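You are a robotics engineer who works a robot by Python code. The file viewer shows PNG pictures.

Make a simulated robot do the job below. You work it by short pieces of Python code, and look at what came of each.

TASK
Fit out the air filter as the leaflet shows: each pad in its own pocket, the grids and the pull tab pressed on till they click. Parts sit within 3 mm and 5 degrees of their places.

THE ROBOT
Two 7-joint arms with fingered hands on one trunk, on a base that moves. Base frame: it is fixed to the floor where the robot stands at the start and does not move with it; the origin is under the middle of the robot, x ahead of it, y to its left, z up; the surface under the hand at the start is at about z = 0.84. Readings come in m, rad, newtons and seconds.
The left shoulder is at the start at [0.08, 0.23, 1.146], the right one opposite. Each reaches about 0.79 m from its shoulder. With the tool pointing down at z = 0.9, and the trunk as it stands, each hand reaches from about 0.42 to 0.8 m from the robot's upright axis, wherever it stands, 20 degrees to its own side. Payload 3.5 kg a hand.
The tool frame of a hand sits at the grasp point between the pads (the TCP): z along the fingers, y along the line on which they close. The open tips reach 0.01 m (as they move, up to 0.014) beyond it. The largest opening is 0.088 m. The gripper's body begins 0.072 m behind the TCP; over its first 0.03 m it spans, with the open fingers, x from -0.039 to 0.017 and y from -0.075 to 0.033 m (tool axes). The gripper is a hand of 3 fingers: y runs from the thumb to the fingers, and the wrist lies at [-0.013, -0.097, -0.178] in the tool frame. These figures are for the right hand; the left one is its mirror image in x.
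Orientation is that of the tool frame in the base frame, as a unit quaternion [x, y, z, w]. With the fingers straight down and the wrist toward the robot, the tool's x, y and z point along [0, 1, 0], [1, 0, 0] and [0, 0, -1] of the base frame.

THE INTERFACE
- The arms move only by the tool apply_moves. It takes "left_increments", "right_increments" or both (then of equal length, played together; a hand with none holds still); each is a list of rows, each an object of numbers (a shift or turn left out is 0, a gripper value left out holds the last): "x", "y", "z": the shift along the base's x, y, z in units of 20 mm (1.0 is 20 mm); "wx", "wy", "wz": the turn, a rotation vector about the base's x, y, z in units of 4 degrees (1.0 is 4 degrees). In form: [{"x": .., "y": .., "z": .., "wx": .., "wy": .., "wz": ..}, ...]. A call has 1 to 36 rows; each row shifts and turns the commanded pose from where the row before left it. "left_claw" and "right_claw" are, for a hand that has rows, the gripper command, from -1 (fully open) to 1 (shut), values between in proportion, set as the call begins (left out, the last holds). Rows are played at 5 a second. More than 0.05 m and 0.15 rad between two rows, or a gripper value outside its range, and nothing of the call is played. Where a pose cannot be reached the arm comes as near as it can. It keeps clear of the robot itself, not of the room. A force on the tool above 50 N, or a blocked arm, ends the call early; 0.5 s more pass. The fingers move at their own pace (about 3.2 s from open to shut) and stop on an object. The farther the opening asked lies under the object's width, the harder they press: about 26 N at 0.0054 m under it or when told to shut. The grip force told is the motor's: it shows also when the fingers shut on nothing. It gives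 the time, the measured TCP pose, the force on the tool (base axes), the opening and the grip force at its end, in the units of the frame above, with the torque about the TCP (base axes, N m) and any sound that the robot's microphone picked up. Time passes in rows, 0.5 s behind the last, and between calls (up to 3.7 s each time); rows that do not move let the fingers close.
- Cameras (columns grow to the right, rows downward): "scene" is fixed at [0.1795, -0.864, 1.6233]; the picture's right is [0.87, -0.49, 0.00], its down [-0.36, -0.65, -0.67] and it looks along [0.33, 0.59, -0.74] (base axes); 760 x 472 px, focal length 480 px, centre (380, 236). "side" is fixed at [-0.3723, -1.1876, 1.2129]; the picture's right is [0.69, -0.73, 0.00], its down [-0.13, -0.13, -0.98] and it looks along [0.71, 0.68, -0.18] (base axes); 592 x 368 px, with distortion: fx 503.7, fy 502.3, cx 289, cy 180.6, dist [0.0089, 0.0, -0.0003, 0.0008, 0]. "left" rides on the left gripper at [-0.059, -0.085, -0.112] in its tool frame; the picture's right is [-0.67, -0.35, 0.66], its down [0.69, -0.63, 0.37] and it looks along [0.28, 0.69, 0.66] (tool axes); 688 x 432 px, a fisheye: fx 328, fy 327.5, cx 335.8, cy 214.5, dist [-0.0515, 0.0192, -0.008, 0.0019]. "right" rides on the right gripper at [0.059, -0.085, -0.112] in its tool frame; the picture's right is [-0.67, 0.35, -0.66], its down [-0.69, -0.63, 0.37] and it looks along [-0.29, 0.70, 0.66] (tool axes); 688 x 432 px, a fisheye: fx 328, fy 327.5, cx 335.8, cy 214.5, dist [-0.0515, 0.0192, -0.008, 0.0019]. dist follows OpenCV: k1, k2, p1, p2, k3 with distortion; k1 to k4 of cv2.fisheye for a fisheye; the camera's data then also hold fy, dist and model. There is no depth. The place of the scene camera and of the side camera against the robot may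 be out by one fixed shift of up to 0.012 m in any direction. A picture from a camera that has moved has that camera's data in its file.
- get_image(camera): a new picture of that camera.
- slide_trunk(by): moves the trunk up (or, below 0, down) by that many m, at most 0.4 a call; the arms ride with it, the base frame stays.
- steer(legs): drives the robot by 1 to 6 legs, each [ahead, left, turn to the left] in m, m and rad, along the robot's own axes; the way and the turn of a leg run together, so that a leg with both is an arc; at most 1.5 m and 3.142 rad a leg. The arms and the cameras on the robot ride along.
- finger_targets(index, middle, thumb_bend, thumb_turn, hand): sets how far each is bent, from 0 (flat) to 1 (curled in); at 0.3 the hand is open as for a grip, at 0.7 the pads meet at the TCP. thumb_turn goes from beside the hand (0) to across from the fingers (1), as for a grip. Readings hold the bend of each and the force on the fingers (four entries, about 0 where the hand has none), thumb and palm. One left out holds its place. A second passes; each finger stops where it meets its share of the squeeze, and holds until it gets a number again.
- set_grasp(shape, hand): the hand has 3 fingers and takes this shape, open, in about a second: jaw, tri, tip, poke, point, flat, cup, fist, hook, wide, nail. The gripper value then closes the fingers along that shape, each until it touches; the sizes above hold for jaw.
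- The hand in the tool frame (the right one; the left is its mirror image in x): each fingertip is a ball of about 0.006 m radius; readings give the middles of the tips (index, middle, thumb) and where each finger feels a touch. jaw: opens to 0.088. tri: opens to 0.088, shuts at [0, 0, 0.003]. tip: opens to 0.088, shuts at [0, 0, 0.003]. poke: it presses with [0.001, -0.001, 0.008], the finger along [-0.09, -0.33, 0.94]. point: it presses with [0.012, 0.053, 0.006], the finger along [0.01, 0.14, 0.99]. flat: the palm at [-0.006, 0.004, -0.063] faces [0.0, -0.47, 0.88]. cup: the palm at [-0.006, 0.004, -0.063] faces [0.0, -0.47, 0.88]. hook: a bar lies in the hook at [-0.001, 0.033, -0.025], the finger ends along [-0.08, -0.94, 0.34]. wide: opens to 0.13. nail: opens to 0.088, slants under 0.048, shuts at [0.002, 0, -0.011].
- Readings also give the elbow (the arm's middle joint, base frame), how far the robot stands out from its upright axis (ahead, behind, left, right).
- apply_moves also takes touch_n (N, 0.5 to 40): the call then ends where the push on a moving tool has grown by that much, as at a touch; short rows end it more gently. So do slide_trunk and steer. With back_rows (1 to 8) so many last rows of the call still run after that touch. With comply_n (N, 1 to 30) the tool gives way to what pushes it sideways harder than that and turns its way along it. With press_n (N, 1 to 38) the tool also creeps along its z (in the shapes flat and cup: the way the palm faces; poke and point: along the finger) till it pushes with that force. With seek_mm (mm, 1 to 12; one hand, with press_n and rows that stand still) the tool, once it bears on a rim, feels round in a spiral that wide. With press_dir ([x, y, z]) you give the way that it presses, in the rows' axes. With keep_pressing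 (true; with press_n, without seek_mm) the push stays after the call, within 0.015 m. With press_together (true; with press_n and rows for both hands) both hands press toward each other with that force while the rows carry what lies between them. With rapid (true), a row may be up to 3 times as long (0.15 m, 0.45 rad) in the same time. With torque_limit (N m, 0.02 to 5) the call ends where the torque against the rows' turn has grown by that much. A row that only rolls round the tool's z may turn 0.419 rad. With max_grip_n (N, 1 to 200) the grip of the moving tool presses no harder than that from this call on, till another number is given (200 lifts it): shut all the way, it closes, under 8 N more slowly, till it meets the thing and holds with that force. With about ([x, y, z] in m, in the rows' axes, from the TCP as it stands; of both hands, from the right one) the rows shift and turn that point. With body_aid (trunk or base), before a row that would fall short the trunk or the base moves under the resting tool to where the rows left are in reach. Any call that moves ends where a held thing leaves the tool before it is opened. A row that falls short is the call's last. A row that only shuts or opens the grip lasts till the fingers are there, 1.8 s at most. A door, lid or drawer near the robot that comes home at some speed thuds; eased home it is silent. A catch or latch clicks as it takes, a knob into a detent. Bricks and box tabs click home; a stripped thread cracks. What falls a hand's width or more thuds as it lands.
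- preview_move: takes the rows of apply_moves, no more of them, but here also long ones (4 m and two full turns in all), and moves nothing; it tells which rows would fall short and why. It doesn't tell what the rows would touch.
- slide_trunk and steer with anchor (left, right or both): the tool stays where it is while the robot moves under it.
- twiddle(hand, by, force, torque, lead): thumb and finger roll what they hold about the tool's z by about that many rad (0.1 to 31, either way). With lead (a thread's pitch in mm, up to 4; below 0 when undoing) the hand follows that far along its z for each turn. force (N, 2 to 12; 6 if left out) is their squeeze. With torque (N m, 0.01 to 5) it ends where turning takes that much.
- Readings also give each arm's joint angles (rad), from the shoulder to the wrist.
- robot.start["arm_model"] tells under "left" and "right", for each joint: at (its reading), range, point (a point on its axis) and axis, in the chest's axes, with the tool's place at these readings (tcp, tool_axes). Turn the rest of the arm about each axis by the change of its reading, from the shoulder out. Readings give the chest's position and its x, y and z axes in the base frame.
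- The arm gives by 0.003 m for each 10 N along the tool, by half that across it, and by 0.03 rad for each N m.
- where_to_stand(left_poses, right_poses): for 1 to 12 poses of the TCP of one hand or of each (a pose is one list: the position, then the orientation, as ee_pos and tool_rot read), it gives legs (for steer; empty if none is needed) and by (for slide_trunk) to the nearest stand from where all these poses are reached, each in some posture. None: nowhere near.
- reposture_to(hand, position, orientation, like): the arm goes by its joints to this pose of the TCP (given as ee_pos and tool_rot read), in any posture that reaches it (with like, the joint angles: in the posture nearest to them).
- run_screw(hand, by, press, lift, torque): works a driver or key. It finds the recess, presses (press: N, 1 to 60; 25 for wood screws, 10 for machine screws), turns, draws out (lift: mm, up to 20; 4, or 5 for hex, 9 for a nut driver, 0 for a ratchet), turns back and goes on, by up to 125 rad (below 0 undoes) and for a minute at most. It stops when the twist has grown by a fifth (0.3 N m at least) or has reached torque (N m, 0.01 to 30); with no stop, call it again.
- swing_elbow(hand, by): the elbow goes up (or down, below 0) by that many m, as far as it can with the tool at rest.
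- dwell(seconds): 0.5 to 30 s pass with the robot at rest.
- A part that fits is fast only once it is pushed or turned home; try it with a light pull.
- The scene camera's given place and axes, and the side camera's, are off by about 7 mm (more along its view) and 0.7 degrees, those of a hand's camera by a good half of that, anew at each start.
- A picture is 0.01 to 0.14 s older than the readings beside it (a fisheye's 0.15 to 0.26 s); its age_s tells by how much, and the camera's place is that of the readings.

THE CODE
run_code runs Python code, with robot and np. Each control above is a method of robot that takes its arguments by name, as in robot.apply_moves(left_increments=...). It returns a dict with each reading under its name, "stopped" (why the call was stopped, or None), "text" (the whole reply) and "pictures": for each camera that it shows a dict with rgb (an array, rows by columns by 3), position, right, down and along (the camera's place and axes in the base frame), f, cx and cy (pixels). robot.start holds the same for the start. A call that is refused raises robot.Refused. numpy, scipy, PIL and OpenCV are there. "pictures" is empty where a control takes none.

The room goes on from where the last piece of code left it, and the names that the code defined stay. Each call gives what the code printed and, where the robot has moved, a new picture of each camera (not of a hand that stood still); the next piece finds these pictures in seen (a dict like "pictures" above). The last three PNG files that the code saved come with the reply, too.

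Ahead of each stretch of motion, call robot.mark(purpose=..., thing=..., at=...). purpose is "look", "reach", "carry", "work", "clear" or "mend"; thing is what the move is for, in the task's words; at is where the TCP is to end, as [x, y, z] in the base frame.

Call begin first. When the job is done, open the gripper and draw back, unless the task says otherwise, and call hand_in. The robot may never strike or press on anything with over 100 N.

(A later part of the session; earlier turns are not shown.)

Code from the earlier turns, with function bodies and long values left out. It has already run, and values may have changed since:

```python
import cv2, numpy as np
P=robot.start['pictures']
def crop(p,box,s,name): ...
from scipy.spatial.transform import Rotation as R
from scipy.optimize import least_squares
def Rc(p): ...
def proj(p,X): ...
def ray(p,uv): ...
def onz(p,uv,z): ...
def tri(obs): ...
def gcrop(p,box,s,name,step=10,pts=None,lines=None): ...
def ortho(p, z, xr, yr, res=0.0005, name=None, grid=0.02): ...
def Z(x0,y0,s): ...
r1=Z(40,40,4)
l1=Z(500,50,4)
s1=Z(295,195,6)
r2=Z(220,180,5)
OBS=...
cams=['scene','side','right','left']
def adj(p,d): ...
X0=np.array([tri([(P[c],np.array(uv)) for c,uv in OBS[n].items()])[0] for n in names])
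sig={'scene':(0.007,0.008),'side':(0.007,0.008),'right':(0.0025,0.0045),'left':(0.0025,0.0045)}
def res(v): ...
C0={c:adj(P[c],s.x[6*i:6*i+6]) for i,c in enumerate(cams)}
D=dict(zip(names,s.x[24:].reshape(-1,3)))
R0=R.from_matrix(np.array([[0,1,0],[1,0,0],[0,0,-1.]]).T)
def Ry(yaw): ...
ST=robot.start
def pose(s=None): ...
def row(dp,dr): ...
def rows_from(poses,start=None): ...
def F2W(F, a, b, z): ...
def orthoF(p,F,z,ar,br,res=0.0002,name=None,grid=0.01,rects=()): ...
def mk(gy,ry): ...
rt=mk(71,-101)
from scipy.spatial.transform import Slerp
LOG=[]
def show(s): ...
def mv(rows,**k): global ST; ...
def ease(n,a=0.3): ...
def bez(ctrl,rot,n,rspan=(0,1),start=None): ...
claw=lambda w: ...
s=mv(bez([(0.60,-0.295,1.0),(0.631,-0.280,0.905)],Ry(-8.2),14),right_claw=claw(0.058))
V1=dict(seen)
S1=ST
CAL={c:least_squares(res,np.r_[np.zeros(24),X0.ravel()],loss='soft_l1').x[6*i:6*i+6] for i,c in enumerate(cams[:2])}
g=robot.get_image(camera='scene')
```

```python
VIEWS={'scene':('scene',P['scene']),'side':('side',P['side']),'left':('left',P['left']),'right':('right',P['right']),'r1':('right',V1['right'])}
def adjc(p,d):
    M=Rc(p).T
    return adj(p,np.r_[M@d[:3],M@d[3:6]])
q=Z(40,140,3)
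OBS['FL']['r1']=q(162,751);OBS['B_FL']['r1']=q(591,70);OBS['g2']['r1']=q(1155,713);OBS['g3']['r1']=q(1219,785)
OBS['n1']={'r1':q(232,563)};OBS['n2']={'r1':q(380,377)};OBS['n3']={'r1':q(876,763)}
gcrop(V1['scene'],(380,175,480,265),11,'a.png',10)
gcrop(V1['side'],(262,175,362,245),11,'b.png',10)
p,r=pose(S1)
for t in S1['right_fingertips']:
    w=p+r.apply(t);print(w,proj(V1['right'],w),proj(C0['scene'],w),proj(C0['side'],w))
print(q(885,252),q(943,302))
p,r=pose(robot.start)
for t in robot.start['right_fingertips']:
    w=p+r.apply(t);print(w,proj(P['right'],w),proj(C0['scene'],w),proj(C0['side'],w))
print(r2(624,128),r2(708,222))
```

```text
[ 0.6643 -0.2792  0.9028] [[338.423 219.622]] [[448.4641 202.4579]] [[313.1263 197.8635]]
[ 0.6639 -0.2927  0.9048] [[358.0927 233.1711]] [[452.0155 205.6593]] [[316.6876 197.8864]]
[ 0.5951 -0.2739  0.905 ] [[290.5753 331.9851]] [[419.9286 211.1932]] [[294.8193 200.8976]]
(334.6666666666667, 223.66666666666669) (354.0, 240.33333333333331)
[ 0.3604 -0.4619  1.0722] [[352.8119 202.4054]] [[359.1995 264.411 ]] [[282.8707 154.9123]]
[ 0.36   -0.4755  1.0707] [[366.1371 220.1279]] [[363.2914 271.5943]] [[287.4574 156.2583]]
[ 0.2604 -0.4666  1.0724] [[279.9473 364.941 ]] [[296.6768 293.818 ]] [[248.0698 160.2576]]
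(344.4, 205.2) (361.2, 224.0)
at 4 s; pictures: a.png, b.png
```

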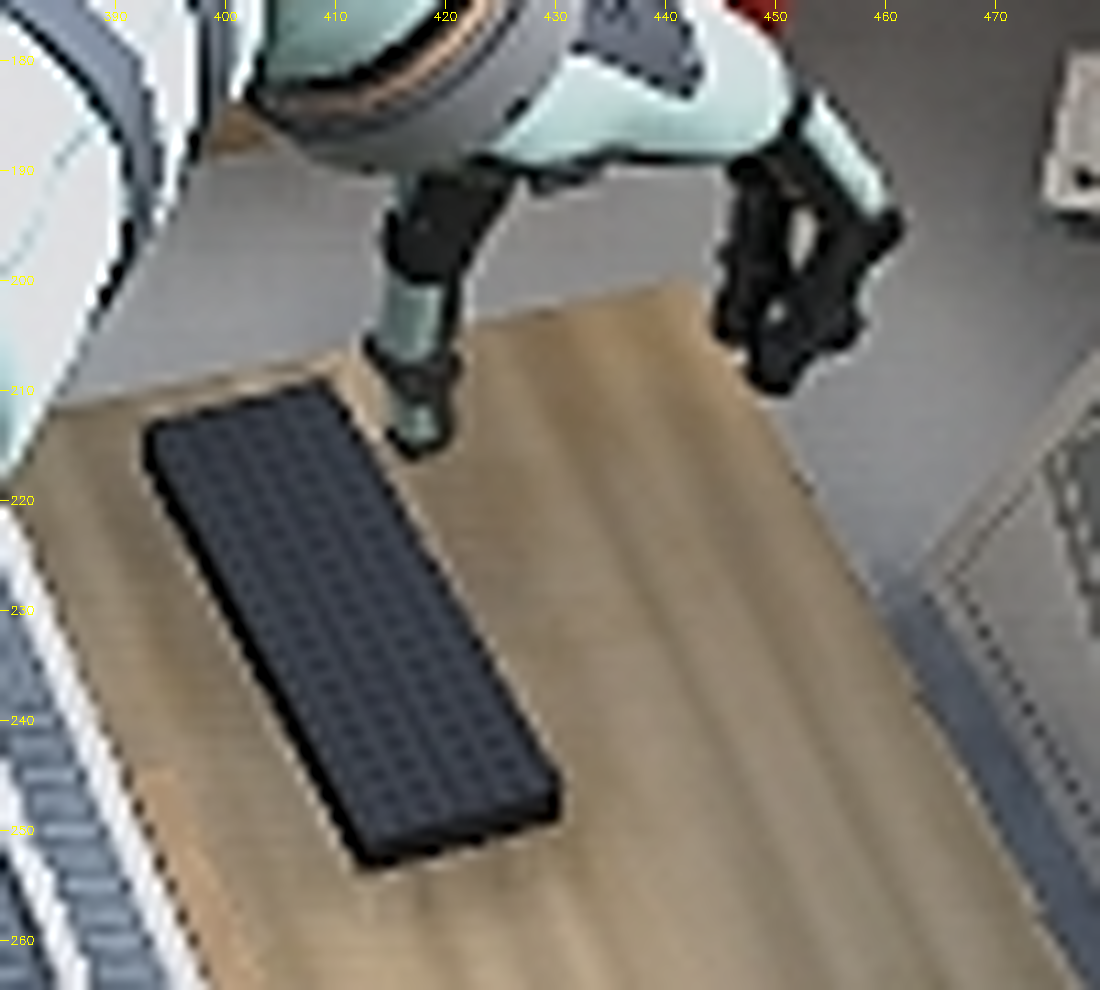

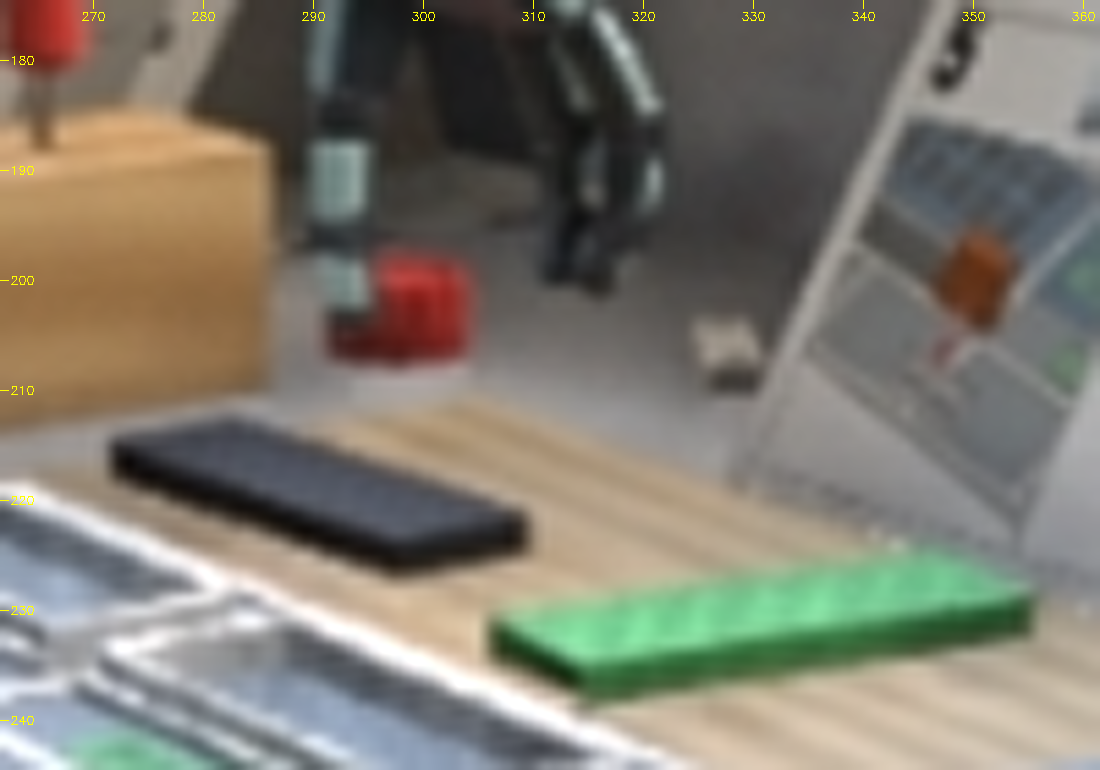

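```python
qs=Z(380,175,11);qd=Z(262,175,11)
OBS['n1'].update(scene=qs(146,425),side=qd(111,437));OBS['n2'].update(scene=qs(324,375),side=qd(232,417));OBS['n3'].update(scene=qs(561,782),side=qd(529,514))
OBS['n4']=dict(scene=qs(365,842),side=qd(395,540))
OBS['B_FL']['side']=qd(474,396);OBS['g2']['side']=qd(932,548);OBS['g3']['side']=qd(1035,594);OBS['g1']['side']=qd(490,617);OBS['g4']['side']=qd(590,664)
for n in('C','TR','G1b'): OBS[n].pop('side',None)
def tipw(S,i):
    p,r=pose(S);return p+r.apply(S['right_fingertips'][i])
S0=robot.start
KN=[('scene',tipw(S1,1),qs(772,368),0.8),('scene',tipw(S1,0),qs(738,324),1.0),('scene',tipw(S1,2),qs(422,430),1.2),
('side',tipw(S1,1),qd(595,272),0.8),('side',tipw(S1,0),qd(563,268),0.8),('side',tipw(S1,2),qd(350,300),1.2),
('scene',tipw(S0,1),s1(403,466),1.0),
('r1',tipw(S1,0),q(885,252),2),('r1',tipw(S1,1),q(943,302),2),('right',tipw(S0,0),r2(624,128),2),('right',tipw(S0,1),r2(708,222),2)]
GR=[['FL','NL','NR','FR','C','TL','TR','FM'],['g1','g2','g3','g4','b1','b2','b3','b4','n1','n2','n3','n4'],['B_FL','B_NL','B_FR'],['G1a','G1b','G1c','G1m','G2a','G2b','G2c']]
def BA(verbose=True):
    global CAL,D
    names=list(OBS)
    X0=np.array([tri([(VIEWS[c][1],np.array(uv)) for c,uv in OBS[n].items()])[0] for n in names])
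    idx={v:[(i,OBS[n][v]) for i,n in enumerate(names) if v in OBS[n]] for v in VIEWS}
    def cs(v): return {k:adjc(p,v[6*cams.index(c):6*cams.index(c)+6]) for k,(c,p) in VIEWS.items()}
    def res(v):
        C=cs(v);X=v[24:].reshape(-1,3);r=[]
        for k,l in idx.items():
            if l: r+=list(((proj(C[k],X[[i for i,_ in l]])-np.array([u for _,u in l]))/0.5).ravel())
        for k,w,uv,sg in KN: r+=list((proj(C[k],w)[0]-uv)/sg)
        for i,c in enumerate(cams): r+=list(v[6*i:6*i+3]/sig[c][0])+list(v[6*i+3:6*i+6]/sig[c][1])
        DD=dict(zip(names,X))
        for grp in GR:
            z=np.array([DD[g][2] for g in grp]);r+=list((z-z.mean())/0.0003)
        return np.array(r)
    s=least_squares(res,np.r_[np.zeros(24),X0.ravel()],loss='soft_l1',x_scale=0.001)
    CAL={c:s.x[6*i:6*i+6] for i,c in enumerate(cams)};D=dict(zip(names,s.x[24:].reshape(-1,3)));C=cs(s.x)
    print(s.x[:24].reshape(4,6))
    if verbose:
        for n in names: print(n,D[n],{c:np.round(proj(C[c],D[n])[0]-uv,1).tolist() for c,uv in OBS[n].items()})
        for k,w,uv,sg in KN: print(k,np.round(proj(C[k],w)[0]-uv,1))
BA()
cal=lambda V,c:adjc(V[c],CAL[c])
```

```text
[[-0.007   0.0033  0.0025  0.0053  0.0019 -0.0055]
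 [-0.0028 -0.0023 -0.001  -0.0002 -0.0055  0.0036]
 [ 0.0011 -0.0013  0.0027  0.0045  0.008   0.0098]
 [-0.0024 -0.004  -0.0009  0.0018  0.0008 -0.0056]]
FL [ 0.536  -0.2168  0.8605] {'right': [0.3, -0.0], 'left': [-0.1, 0.5], 'scene': [0.2, -0.2], 'side': [-0.5, 0.5], 'r1': [0.1, 0.0]}
NL [ 0.371  -0.1802  0.8605] {'right': [-0.4, 0.2], 'left': [-0.3, -0.3], 'side': [0.1, -0.3]}
NR [ 0.3056 -0.47    0.8604] {'right': [-0.2, 0.0], 'scene': [0.1, 0.1], 'side': [0.2, -0.3]}
FR [ 0.4697 -0.5071  0.8604] {'right': [0.1, -0.1], 'scene': [0.1, 0.2], 'side': [-0.3, -0.0]}
C [ 0.3961 -0.338   0.8604] {'right': [0.1, -0.2], 'scene': [-0.3, 0.3]}
TL [ 0.4118 -0.2656  0.8604] {'right': [-0.2, -0.2], 'left': [0.2, -0.2]}
TR [ 0.3788 -0.4108  0.8604] {'right': [0.2, -0.3], 'scene': [-0.5, 0.4]}
FM [ 0.4988 -0.3623  0.8605] {'right': [0.5, 0.2], 'left': [-0.2, 0.7], 'scene': [-0.1, -0.0]}
g1 [ 0.5171 -0.3894  0.8653] {'right': [-0.7, 0.1], 'left': [-0.0, -0.9], 'scene': [-0.0, -0.1], 'side': [0.1, -0.0]}
g2 [ 0.6289 -0.4282  0.8653] {'right': [-0.5, -0.0], 'left': [-0.3, -0.1], 'scene': [-0.2, 0.2], 'r1': [0.1, 0.0], 'side': [0.3, 0.1]}
g3 [ 0.6157 -0.4667  0.8654] {'right': [0.4, 0.3], 'left': [0.4, 0.2], 'scene': [0.1, -0.5], 'side': [0.1, -0.2], 'r1': [-0.4, -0.1]}
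g4 [ 0.5037 -0.4281  0.8652] {'right': [-0.2, -0.1], 'left': [0.8, -0.5], 'scene': [0.7, -0.2], 'side': [-0.7, -0.0]}
b1 [ 0.6242 -0.2198  0.8653] {'right': [-0.3, -0.1], 'left': [-0.1, -0.4], 'scene': [-0.1, 0.3], 'side': [0.0, -0.0]}
b2 [ 0.6639 -0.2256  0.8653] {'right': [-0.1, 0.2], 'left': [-0.2, -0.2], 'scene': [-0.2, 0.2]}
b3 [ 0.6471 -0.3414  0.8653] {'right': [0.2, 0.0], 'left': [0.0, 0.0], 'scene': [-0.0, -0.0], 'side': [-0.2, -0.3]}
b4 [ 0.6069 -0.3357  0.8652] {'right': [0.4, -0.5], 'left': [0.9, 0.3], 'scene': [0.1, -0.2]}
B_FL [ 0.6968 -0.2232  0.8546] {'right': [0.2, 0.2], 'left': [-0.3, 0.6], 'scene': [0.3, -0.2], 'r1': [-0.0, 0.1], 'side': [0.1, 0.1]}
B_NL [ 0.349  -0.1452  0.8545] {'left': [0.0, 0.0], 'side': [0.1, -0.3]}
B_FR [ 0.5772 -0.7461  0.8545] {'scene': [-0.2, 0.0], 'side': [0.2, -0.4]}
G1a [ 0.4638 -0.541   0.8648] {'right': [0.3, -0.0], 'scene': [-0.1, 0.0], 'side': [-0.2, -0.2]}
G1b [ 0.4536 -0.5954  0.8648] {'right': [0.2, 0.2], 'scene': [-0.0, -0.4]}
G1c [ 0.5865 -0.6202  0.8649] {'right': [-0.3, 0.1], 'scene': [0.2, 0.1], 'side': [-0.0, -0.1]}
G1m [ 0.5238 -0.581   0.8649] {'right': [0.2, -0.1], 'scene': [-0.2, -0.0]}
G2a [ 0.408  -0.6047  0.8649] {'scene': [0.0, -0.1], 'side': [0.0, 0.3]}
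G2b [ 0.3945 -0.6597  0.8649] {'scene': [0.0, -0.1], 'side': [0.0, 0.5]}
G2c [ 0.5251 -0.6909  0.8649] {'scene': [-0.0, -0.1], 'side': [0.1, 0.2]}
n1 [ 0.5687 -0.2143  0.8653] {'r1': [0.1, -0.0], 'scene': [-0.2, -0.1], 'side': [-0.2, 0.4]}
n2 [ 0.6084 -0.2206  0.8653] {'r1': [-0.1, 0.0], 'scene': [0.3, 0.1], 'side': [0.5, -0.0]}
n3 [ 0.5897 -0.3371  0.8654] {'r1': [-0.2, 0.0], 'scene': [0.2, 0.4], 'side': [0.1, -0.2]}
n4 [ 0.5493 -0.3307  0.8653] {'scene': [-0.1, -0.0], 'side': [0.1, 0.0]}
scene [ 0.4 -0.5]
scene [-0.1  0.3]
scene [ 0.1 -0.7]
side [-0.2  0.1]
side [-0.8  0.5]
side [0.2 0.6]
scene [-0.1  0.9]
r1 [-0.9 -0.1]
r1 [-0.1 -3.3]
right [3.9 0.6]
right [ 0.9 -0.4]
at 4 s; pictures: none, as the robot has not moved
```

```python
robot.mark(purpose='reach',thing='black carbon pad',at=[0.579,-0.2757,0.866])
s=mv(bez([(0.579,-0.2757,0.900),(0.579,-0.2757,0.882)],Ry(-9.2),6))
```

```text
t 5.5 pos [ 0.5772 -0.2762  0.8819] rpy [ 0.09 -0.07 -9.33] F [-0.8, 0.1, -0.1] T [0.01, 0.01, 0.04] w 0.0596 gf 0.0 stopped None
  tips [[0.0045, 0.0339, 0.0039], [-0.0089, 0.0354, 0.0019], [0.0003, -0.0354, 0.0019]] ff [0.0, 0.1, 0.0, 0.0, 0.1, 0.1]
  > right joints allow a turn about the tool's z of: [1.222, -2.618]
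at 6 s; pictures: scene, right, side
```

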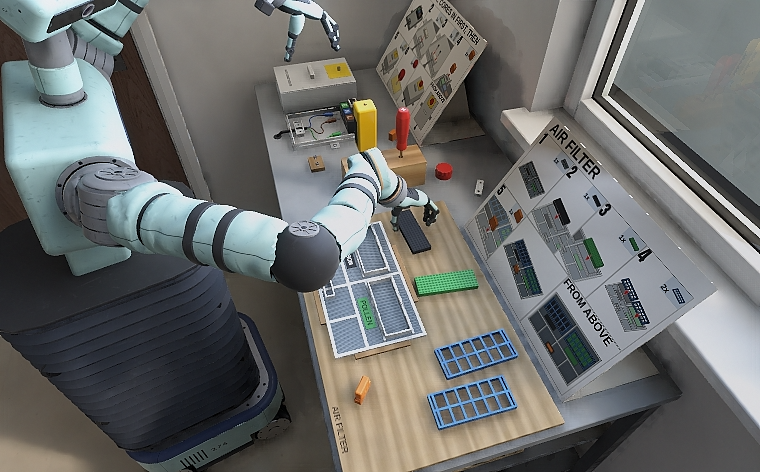

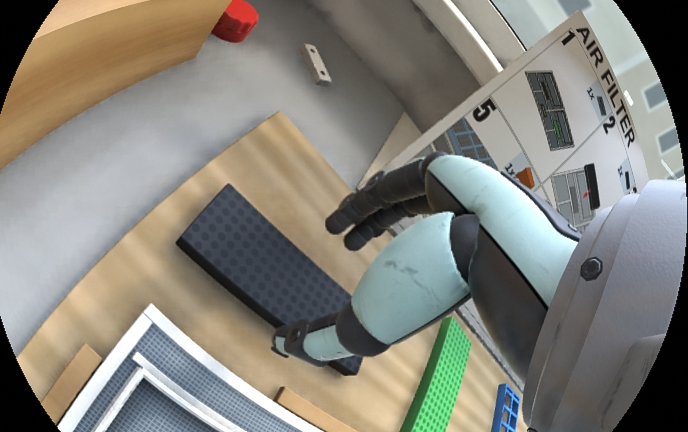

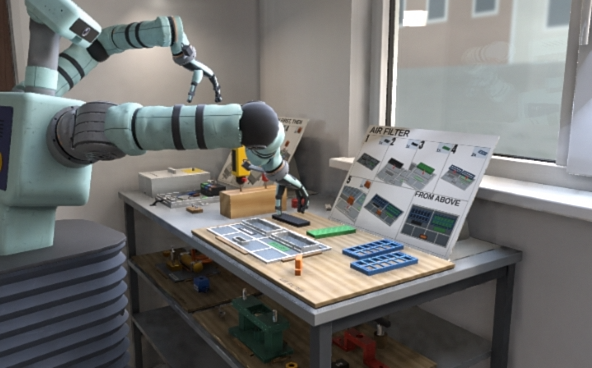

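```python
V2=dict(seen);S2=ST
c=cal(V2,'right')
print(V2['right']['position'],S2['pictures']['right']['position'] if 'right' in S2['pictures'] else None)
gcrop(c,(100,90,480,432),3.5,'a.png',20,pts=proj(c,[D[n] for n in('n1','n2','n3','n4','FL','B_FL','g2','g3')]))
def campose(p):
    # tool pose from hand camera data
    Rm=Rc(p).T@MC.T; r=R.from_matrix(Rm); return p['position']-r.apply(TC),r
p,r=pose(S0)
Ms=[];Ts=[]
for S in (S0,S1,S2):
    if 'right' in S['pictures']:
        p,r=pose(S);pc=S['pictures']['right'];Ms.append(r.as_matrix().T@Rc(pc).T);Ts.append(r.inv().apply(pc['position']-p))
print(np.array(Ts));MC=np.mean(Ms,0);TC=np.mean(Ts,0)
for V in (V1,V2):
    p,r=campose(V['right']);print(p,(r*R0.inv()).as_euler('xyz',degrees=True))
```

```text
[ 0.5019 -0.205   0.9948] None
[[ 0.0596 -0.0862 -0.1122]]
[ 0.6294 -0.281   0.9071] [-0.1306  0.0645 -7.8604]
[ 0.5776 -0.2779  0.8828] [-0.0393 -0.1409 -9.3334]
at 6 s; pictures: a.png
```

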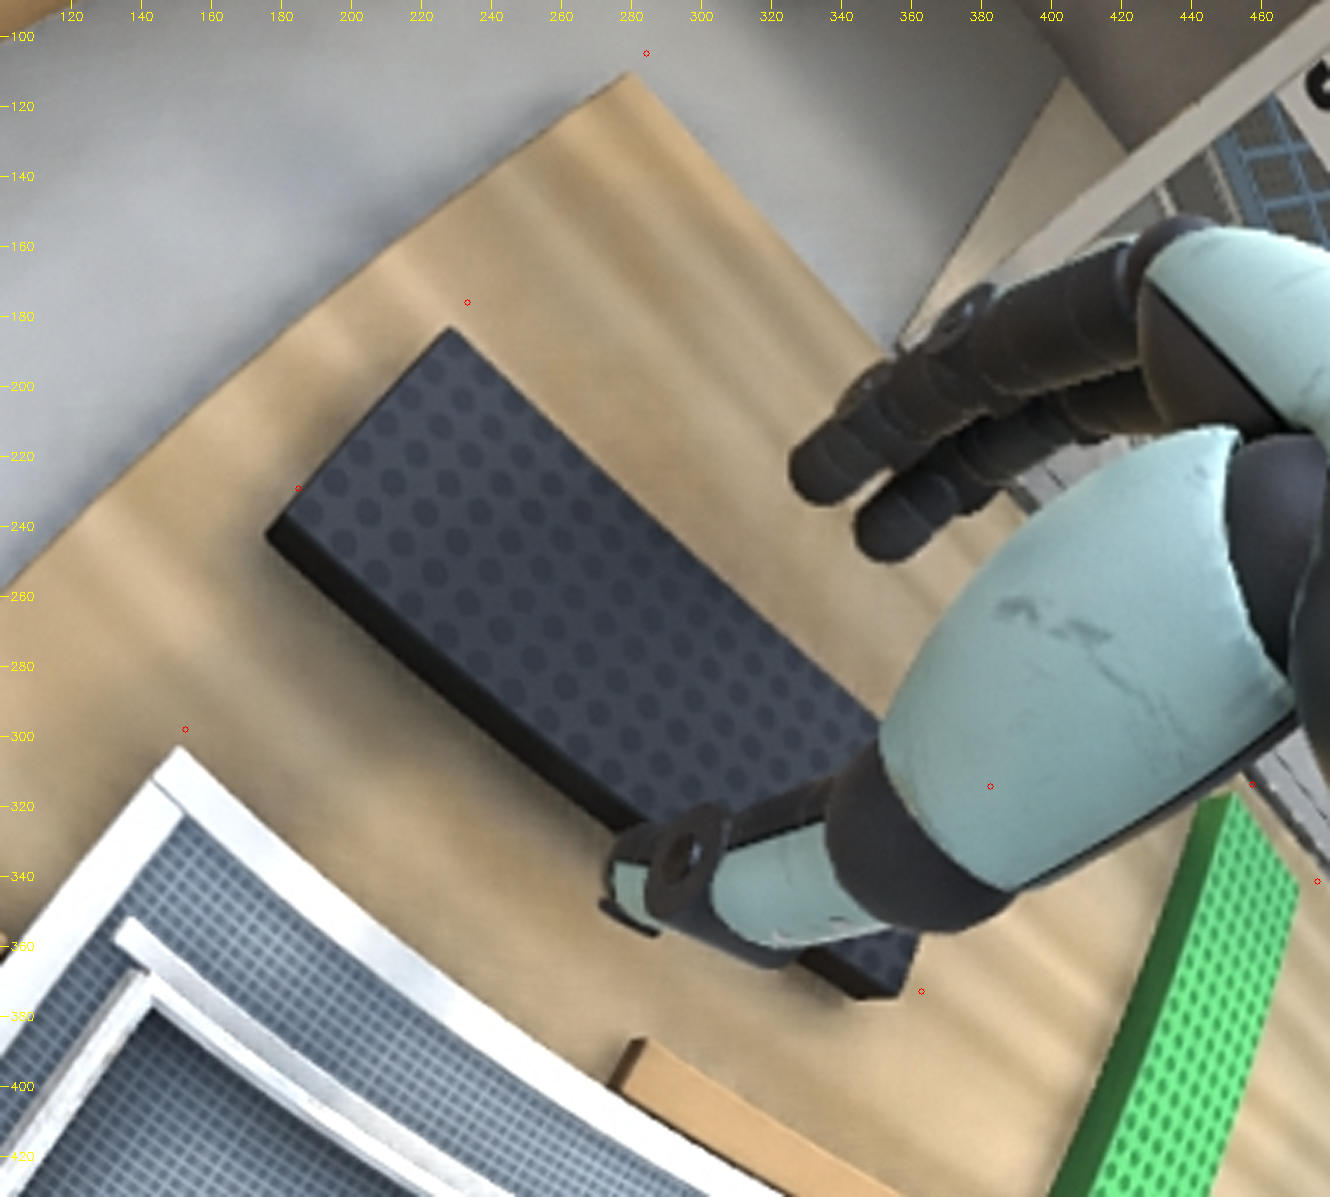

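```python
g=robot.get_image(camera='right');print(g['text'],g['taken'])
gp=g['pictures']['right'];print(gp['position'],np.abs(gp['rgb'].astype(int)-V2['right']['rgb']).mean())
VIEWS['r2']=('right',V2['right'])
q=Z(100,90,3.5)
for n,uv in dict(FL=(178,745),B_FL=(629,72),n1=(285,511),n2=(450,326),n4=(898,998),g2=(1235,791),g3=(1301,883)).items(): OBS[n]['r2']=q(*uv)
OBS['PFL']=dict(r2=q(147,987),left=l1(382,662),scene=s1(459,179),right=r1(468,149))
def BA(verbose=True):
    global CAL,D,CV
    names=list(OBS);rv=[k for k in VIEWS if VIEWS[k][0]=='right'];N=24+6*len(rv)
    X0=np.array([tri([(VIEWS[c][1],np.array(uv)) for c,uv in OBS[n].items()])[0] for n in names])
    idx={v:[(i,OBS[n][v]) for i,n in enumerate(names) if v in OBS[n]] for v in VIEWS}
    def cs(v):
        C={k:adjc(p,v[6*cams.index(c):6*cams.index(c)+6]) for k,(c,p) in VIEWS.items()}
        for j,k in enumerate(rv): C[k]=adj(C[k],v[24+6*j:30+6*j])
        return C
    def res(v):
        C=cs(v);X=v[N:].reshape(-1,3);r=[]
        for k,l in idx.items():
            if l: r+=list(((proj(C[k],X[[i for i,_ in l]])-np.array([u for _,u in l]))/0.5).ravel())
        for k,w,uv,sg in KN: r+=list((proj(C[k],w)[0]-uv)/sg)
        for i,c in enumerate(cams): r+=list(v[6*i:6*i+3]/sig[c][0])+list(v[6*i+3:6*i+6]/sig[c][1])
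        r+=list((v[24:N].reshape(-1,6)/np.array([.0006]*3+[.0015]*3)).ravel())
        DD=dict(zip(names,X))
        for grp in GR:
            z=np.array([DD[g][2] for g in grp]);r+=list((z-z.mean())/0.0003)
        return np.array(r)
    s=least_squares(res,np.r_[np.zeros(N),X0.ravel()],loss='soft_l1',f_scale=2,x_scale=0.001)
    CAL={c:s.x[6*i:6*i+6] for i,c in enumerate(cams)};D=dict(zip(names,s.x[N:].reshape(-1,3)));C=CV=cs(s.x)
    print(s.x[:N].reshape(-1,6))
    if verbose:
        for n in names: print(n,D[n],{c:np.round(proj(C[c],D[n])[0]-uv,1).tolist() for c,uv in OBS[n].items()})
        for k,w,uv,sg in KN: print(k,np.round(proj(C[k],w)[0]-uv,1))
BA()
```

```text
taken 
[ 0.5019 -0.205   0.9948] 20.357496456000575
[[-0.0056  0.0018  0.0005  0.0034  0.0002 -0.007 ]
 [-0.0008 -0.0035 -0.0038 -0.0014 -0.0072  0.0032]
 [ 0.0026 -0.0023  0.0017  0.0029  0.0046  0.0069]
 [-0.0023 -0.0026 -0.0011  0.001   0.001  -0.0084]
 [-0.0001 -0.0003  0.     -0.0007  0.0001 -0.0004]
 [-0.0002 -0.0001 -0.0021  0.0006  0.0008  0.0012]
 [ 0.0006  0.0003  0.0026  0.0002 -0.0019 -0.0012]]
FL [ 0.5355 -0.217   0.8603] {'right': [0.6, 0.1], 'left': [-0.0, 0.1], 'scene': [0.3, -0.3], 'side': [-0.4, 0.4], 'r1': [0.1, -0.0], 'r2': [-0.2, 0.1]}
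NL [ 0.3702 -0.1801  0.8603] {'right': [-0.3, 0.4], 'left': [-0.4, -0.2], 'side': [0.1, -0.4]}
NR [ 0.3052 -0.4709  0.8602] {'right': [-0.2, 0.0], 'scene': [0.1, 0.2], 'side': [0.2, -0.4]}
FR [ 0.4698 -0.5077  0.8602] {'right': [0.0, -0.1], 'scene': [0.1, 0.2], 'side': [-0.2, -0.1]}
C [ 0.3957 -0.3381  0.8602] {'right': [0.2, -0.1], 'scene': [-0.3, 0.2]}
TL [ 0.4112 -0.2655  0.8602] {'right': [-0.2, -0.2], 'left': [0.1, -0.2]}
TR [ 0.3786 -0.4113  0.8602] {'right': [0.2, -0.2], 'scene': [-0.4, 0.3]}
FM [ 0.4985 -0.3624  0.8603] {'right': [0.6, 0.2], 'left': [-0.2, 0.6], 'scene': [-0.1, -0.1]}
g1 [ 0.5171 -0.3894  0.8646] {'right': [-0.8, 0.2], 'left': [-0.1, -0.9], 'scene': [-0.0, -0.1], 'side': [0.1, 0.0]}
g2 [ 0.6293 -0.4282  0.8646] {'right': [-0.5, -0.0], 'left': [-0.4, -0.1], 'scene': [-0.2, 0.2], 'r1': [0.2, -0.0], 'side': [0.3, 0.2], 'r2': [0.0, 0.1]}
g3 [ 0.6165 -0.4667  0.8646] {'right': [0.4, 0.1], 'left': [0.1, 0.2], 'scene': [0.2, -0.6], 'side': [0.1, -0.2], 'r1': [-0.5, -0.5], 'r2': [0.1, 0.7]}
g4 [ 0.5039 -0.4283  0.8645] {'right': [-0.3, -0.1], 'left': [0.6, -0.5], 'scene': [0.7, -0.2], 'side': [-0.6, 0.0]}
b1 [ 0.6239 -0.2194  0.8646] {'right': [-0.2, -0.1], 'left': [-0.2, -0.4], 'scene': [-0.2, 0.3], 'side': [-0.1, -0.0]}
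b2 [ 0.6636 -0.2251  0.8646] {'right': [-0.1, 0.2], 'left': [-0.2, -0.2], 'scene': [-0.2, 0.2]}
b3 [ 0.6472 -0.3412  0.8645] {'right': [0.3, 0.0], 'left': [-0.0, 0.0], 'scene': [-0.1, 0.0], 'side': [-0.3, -0.3]}
b4 [ 0.6071 -0.3354  0.8645] {'right': [0.4, -0.5], 'left': [0.7, 0.3], 'scene': [0.2, -0.3]}
B_FL [ 0.6964 -0.2228  0.8535] {'right': [0.1, 0.3], 'left': [-0.1, 0.7], 'scene': [0.2, 0.0], 'r1': [-0.2, 0.3], 'side': [0.1, 0.2], 'r2': [0.3, -0.4]}
B_NL [ 0.348  -0.1453  0.8534] {'left': [0.0, 0.1], 'side': [0.1, -0.1]}
B_FR [ 0.5787 -0.7468  0.8534] {'scene': [-0.2, -0.0], 'side': [0.2, -0.2]}
G1a [ 0.4639 -0.5417  0.8646] {'right': [0.2, -0.0], 'scene': [-0.1, 0.0], 'side': [-0.2, -0.3]}
G1b [ 0.4538 -0.5964  0.8647] {'right': [0.1, 0.2], 'scene': [0.0, -0.3]}
G1c [ 0.587  -0.6209  0.8647] {'right': [-0.3, 0.0], 'scene': [0.2, 0.1], 'side': [-0.0, -0.2]}
G1m [ 0.5241 -0.5817  0.8647] {'right': [0.2, -0.1], 'scene': [-0.2, 0.0]}
G2a [ 0.4082 -0.6056  0.8647] {'scene': [-0.0, -0.1], 'side': [0.0, 0.2]}
G2b [ 0.3948 -0.6607  0.8648] {'scene': [-0.0, -0.1], 'side': [0.1, 0.5]}
G2c [ 0.5258 -0.6917  0.8647] {'scene': [-0.1, -0.1], 'side': [0.1, 0.2]}
n1 [ 0.5683 -0.2144  0.8646] {'r1': [0.2, 0.1], 'scene': [-0.1, -0.0], 'side': [-0.1, 0.4], 'r2': [-0.1, -0.1]}
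n2 [ 0.608  -0.2205  0.8646] {'r1': [-0.2, 0.3], 'scene': [0.3, 0.2], 'side': [0.5, -0.0], 'r2': [0.1, -0.3]}
n3 [ 0.5897 -0.3373  0.8647] {'r1': [-0.2, 0.0], 'scene': [0.3, 0.5], 'side': [0.2, -0.2]}
n4 [ 0.5493 -0.3307  0.8646] {'scene': [-0.0, -0.0], 'side': [0.1, 0.1], 'r2': [-0.0, 0.0]}
PFL [ 0.5071 -0.2245  0.8683] {'r2': [0.2, -0.1], 'left': [0.2, 0.3], 'scene': [-0.5, 0.0], 'right': [-0.3, -0.2]}
scene [ 0.5 -0.6]
scene [0.  0.2]
scene [ 0.3 -0.8]
side [-0.1 -0.1]
side [-0.8  0.2]
side [0.3 0.4]
scene [-0.3  0.9]
r1 [ 0.4 -0.3]
r1 [ 1.2 -3.4]
right [1.9 1.4]
right [-1.2  0.3]
at 6 s; pictures: none, as the robot has not moved
```

```python
g2=robot.get_image(camera='right')['pictures']['right']
print(gp['age_s'],g2['age_s'],V2['right']['age_s'],gp['rgb'].mean(),g2['rgb'].mean(),V2['right']['rgb'].mean())
gcrop(gp,(100,90,480,432),3.5,'a.png',20,pts=[OBS[n]['r2'] for n in OBS if 'r2' in OBS[n]])
```

```text
0.239 0.239 0.239 109.17112694695665 126.0690171457795 129.5090843023256
at 6 s; pictures: a.png
```

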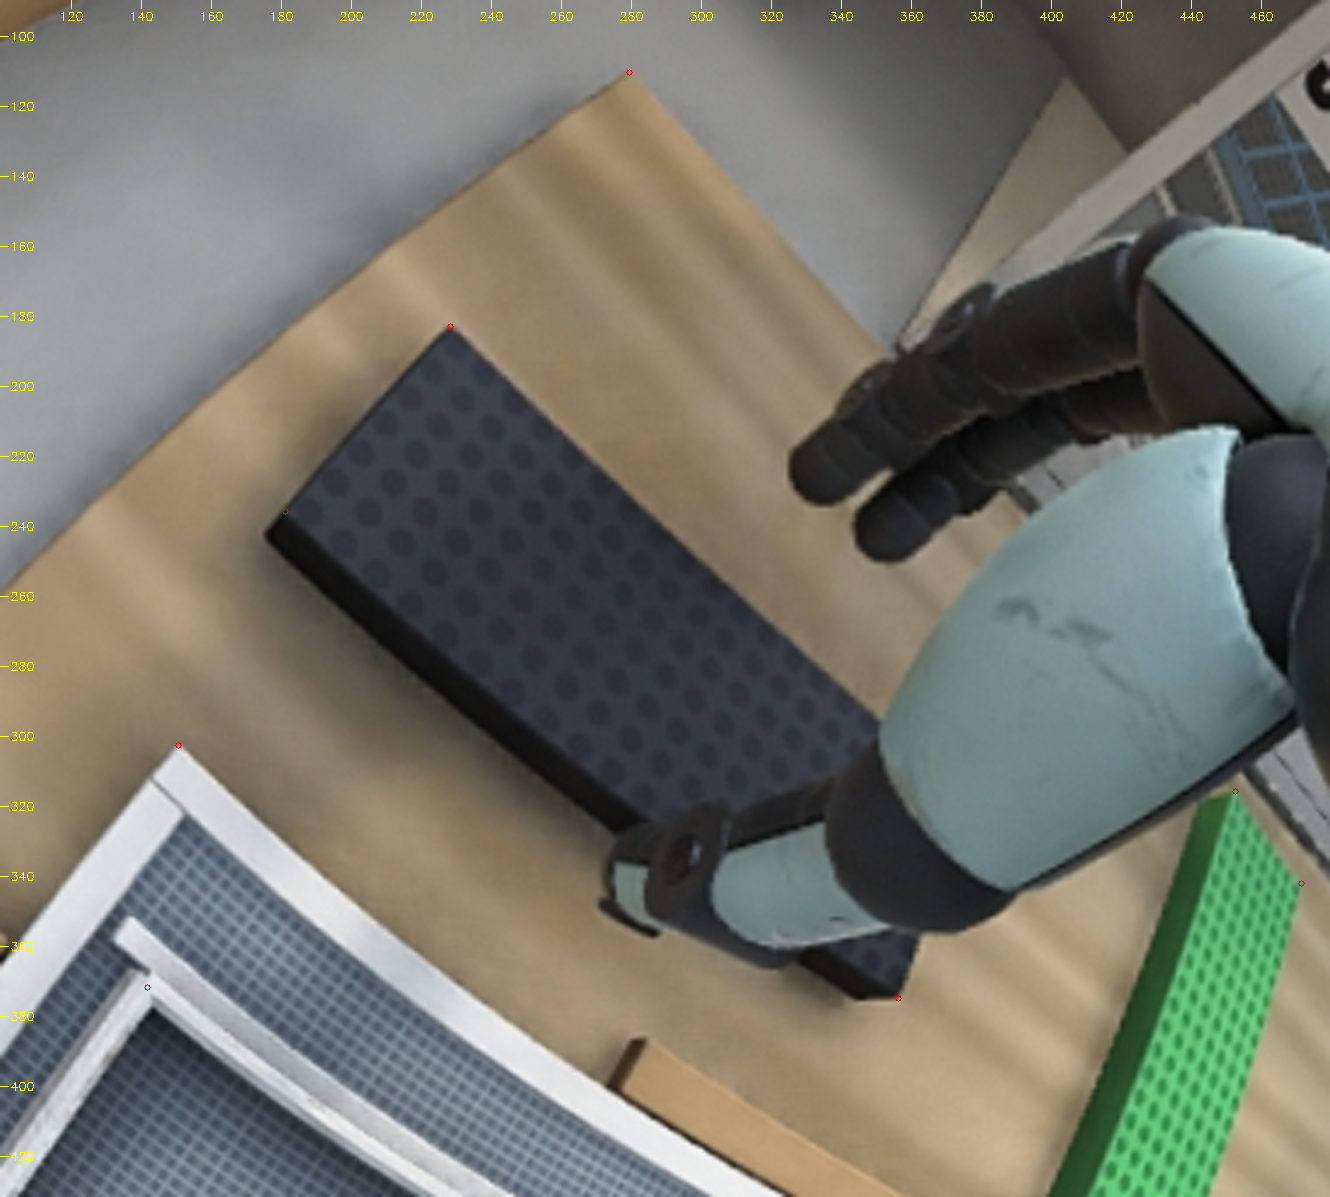

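```python
def steps(dz,dxy=(0,0),nxy=3,dyaw=0):
    rows=[]
    for i,d in enumerate(dz):
        k=1/nxy if i<nxy else 0
        rows.append(row((dxy[0]*k,dxy[1]*k,d/1000),np.radians([0,0,dyaw*k])))
    return rows
s=mv(steps([-4,-4,-4,-3,-2,-1.5,-1,-1,-1,-1,-1,-1,-1],(0.001,0.001)),touch_n=2.5)
```

```text
t 8.1 pos [ 0.58   -0.2749  0.8629] rpy [ 0.09 -0.07 -9.33] F [0.1, 0.0, -1.0] T [0.02, -0.01, 0.0] w 0.0597 gf 0.0 stopped stopped in row 10 (right hand): the force on the tool changed by as much as was asked; the commanded pose now lies on the row's line, as far along as the tool got
  tips [[0.0045, 0.0339, 0.0039], [-0.0089, 0.0354, 0.0019], [0.0003, -0.0354, 0.0019]] ff [0.0, 0.5, 0.1, 0.1, 0.0, 0.0]
  > right joints allow a turn about the tool's z of: [1.222, -2.443]
  > stopped in row 10 (right hand): the force on the tool changed by as much as was asked; the commanded pose now lies on the row's line, as far along as the tool got
at 8 s; pictures: scene, right, side
```

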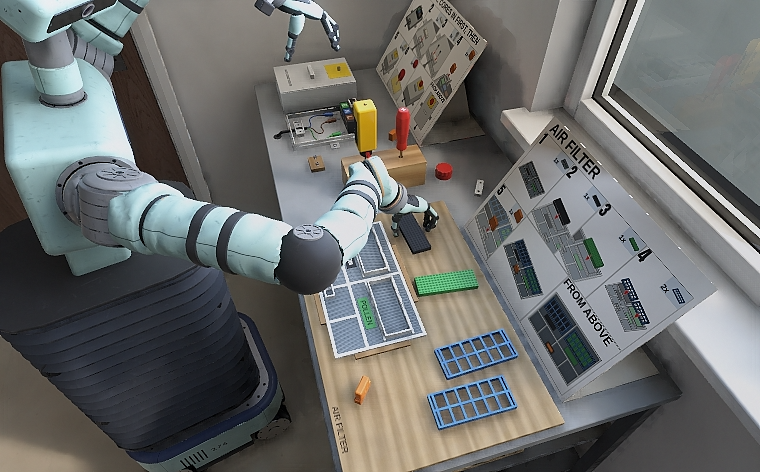

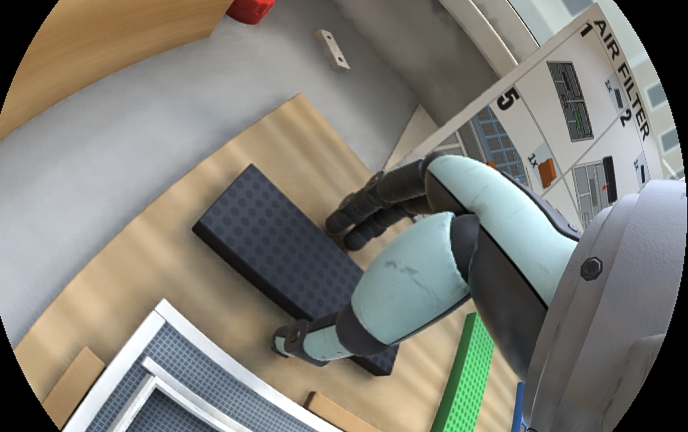

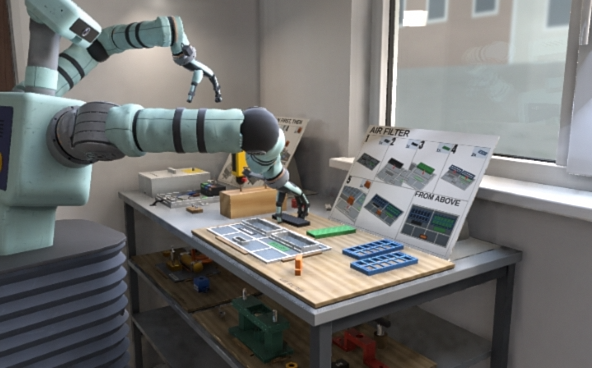

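```python
V3=dict(seen);S3=ST
Z0=dict(x=0.0)
s=mv(steps([1.5])+[Z0]*5,right_claw=1,max_grip_n=10)
```

```text
t 9.7 pos [ 0.58   -0.2758  0.8631] rpy [ 0.07  0.09 -9.33] F [-0.4, 1.2, 0.3] T [0.02, 0.02, 0.01] w 0.0365 gf 9.9 stopped None
  tips [[0.0052, 0.0222, 0.003], [-0.0086, 0.0219, 0.0037], [0.0006, -0.0281, 0.0017]] ff [5.5, 3.3, 0.0, 0.0, 8.9, 0.0]
  > right joints allow a turn about the tool's z of: [1.222, -2.443]
at 10 s; pictures: scene, right, side
```

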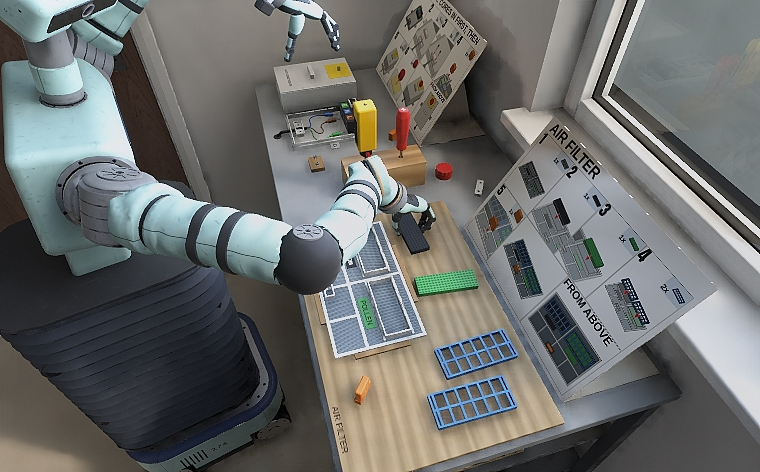

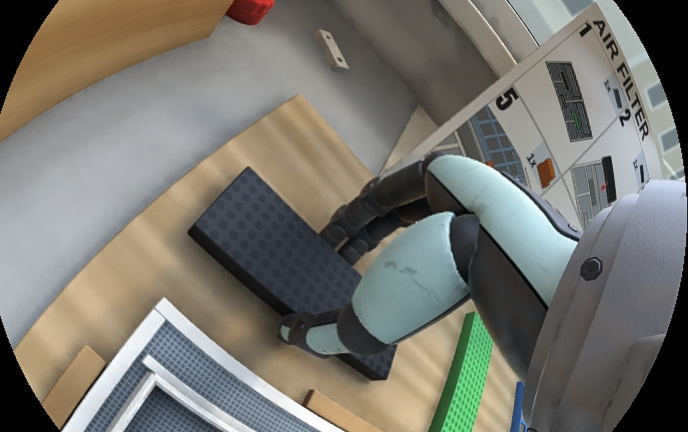

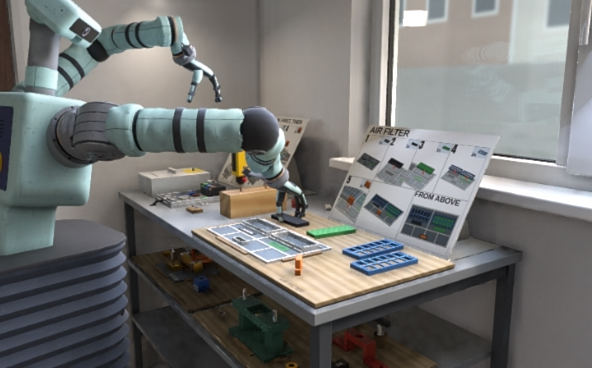

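```python
V4=dict(seen);S4=ST
robot.mark(purpose='carry',thing='black carbon pad',at=[0.4737,-0.280,0.876])
s=mv(bez([(0.580,-0.2758,0.915),(0.4737,-0.280,0.915),(0.4737,-0.280,0.888)],Ry(-12.65),10))
```

```text
t 12.2 pos [ 0.4736 -0.2789  0.8884] rpy [  0.2   -0.3  -13.07] F [0.0, 0.8, -0.1] T [0.01, 0.02, -0.02] w 0.0364 gf 10.2 stopped None
  tips [[0.0052, 0.0222, 0.003], [-0.0086, 0.0219, 0.0037], [0.0006, -0.0281, 0.0017]] ff [5.5, 3.7, 0.0, 0.0, 9.3, 0.1]
  > right joints allow a turn about the tool's z of: [0.698, -0.698]
at 12 s; pictures: scene, right, side
```

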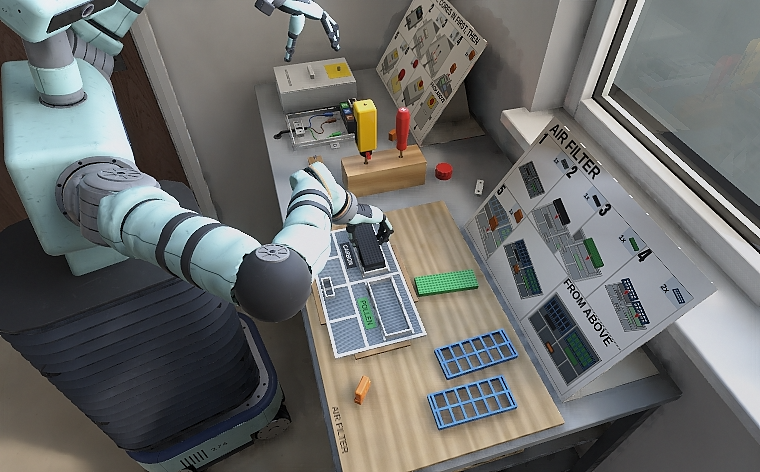

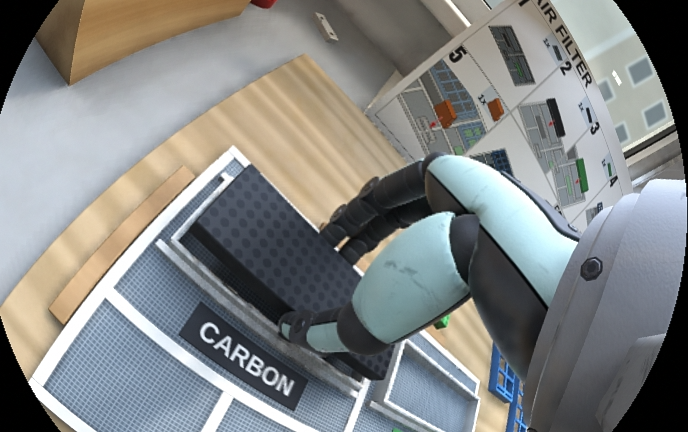

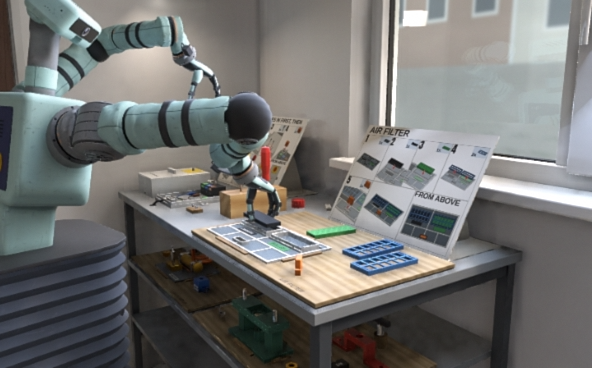

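```python
def snap(n=3):
    V={}
    for c in('right','scene','side'):
        L=[robot.get_image(camera=c)['pictures'][c] for _ in range(n)]
        p=dict(L[0]);p['rgb']=np.mean([l['rgb'].astype(float) for l in L],0).round().astype(np.uint8);V[c]=p
    return V
V5=snap();S5=ST
gcrop(V5['right'],(20,130,300,432),4.5,'a.png',20)
gcrop(V5['right'],(260,260,540,432),5,'b.png',20)
gcrop(V4['right'],(60,80,500,432),3,'c.png',20)
```

```text
at 12 s; pictures: a.png, b.png, c.png
```

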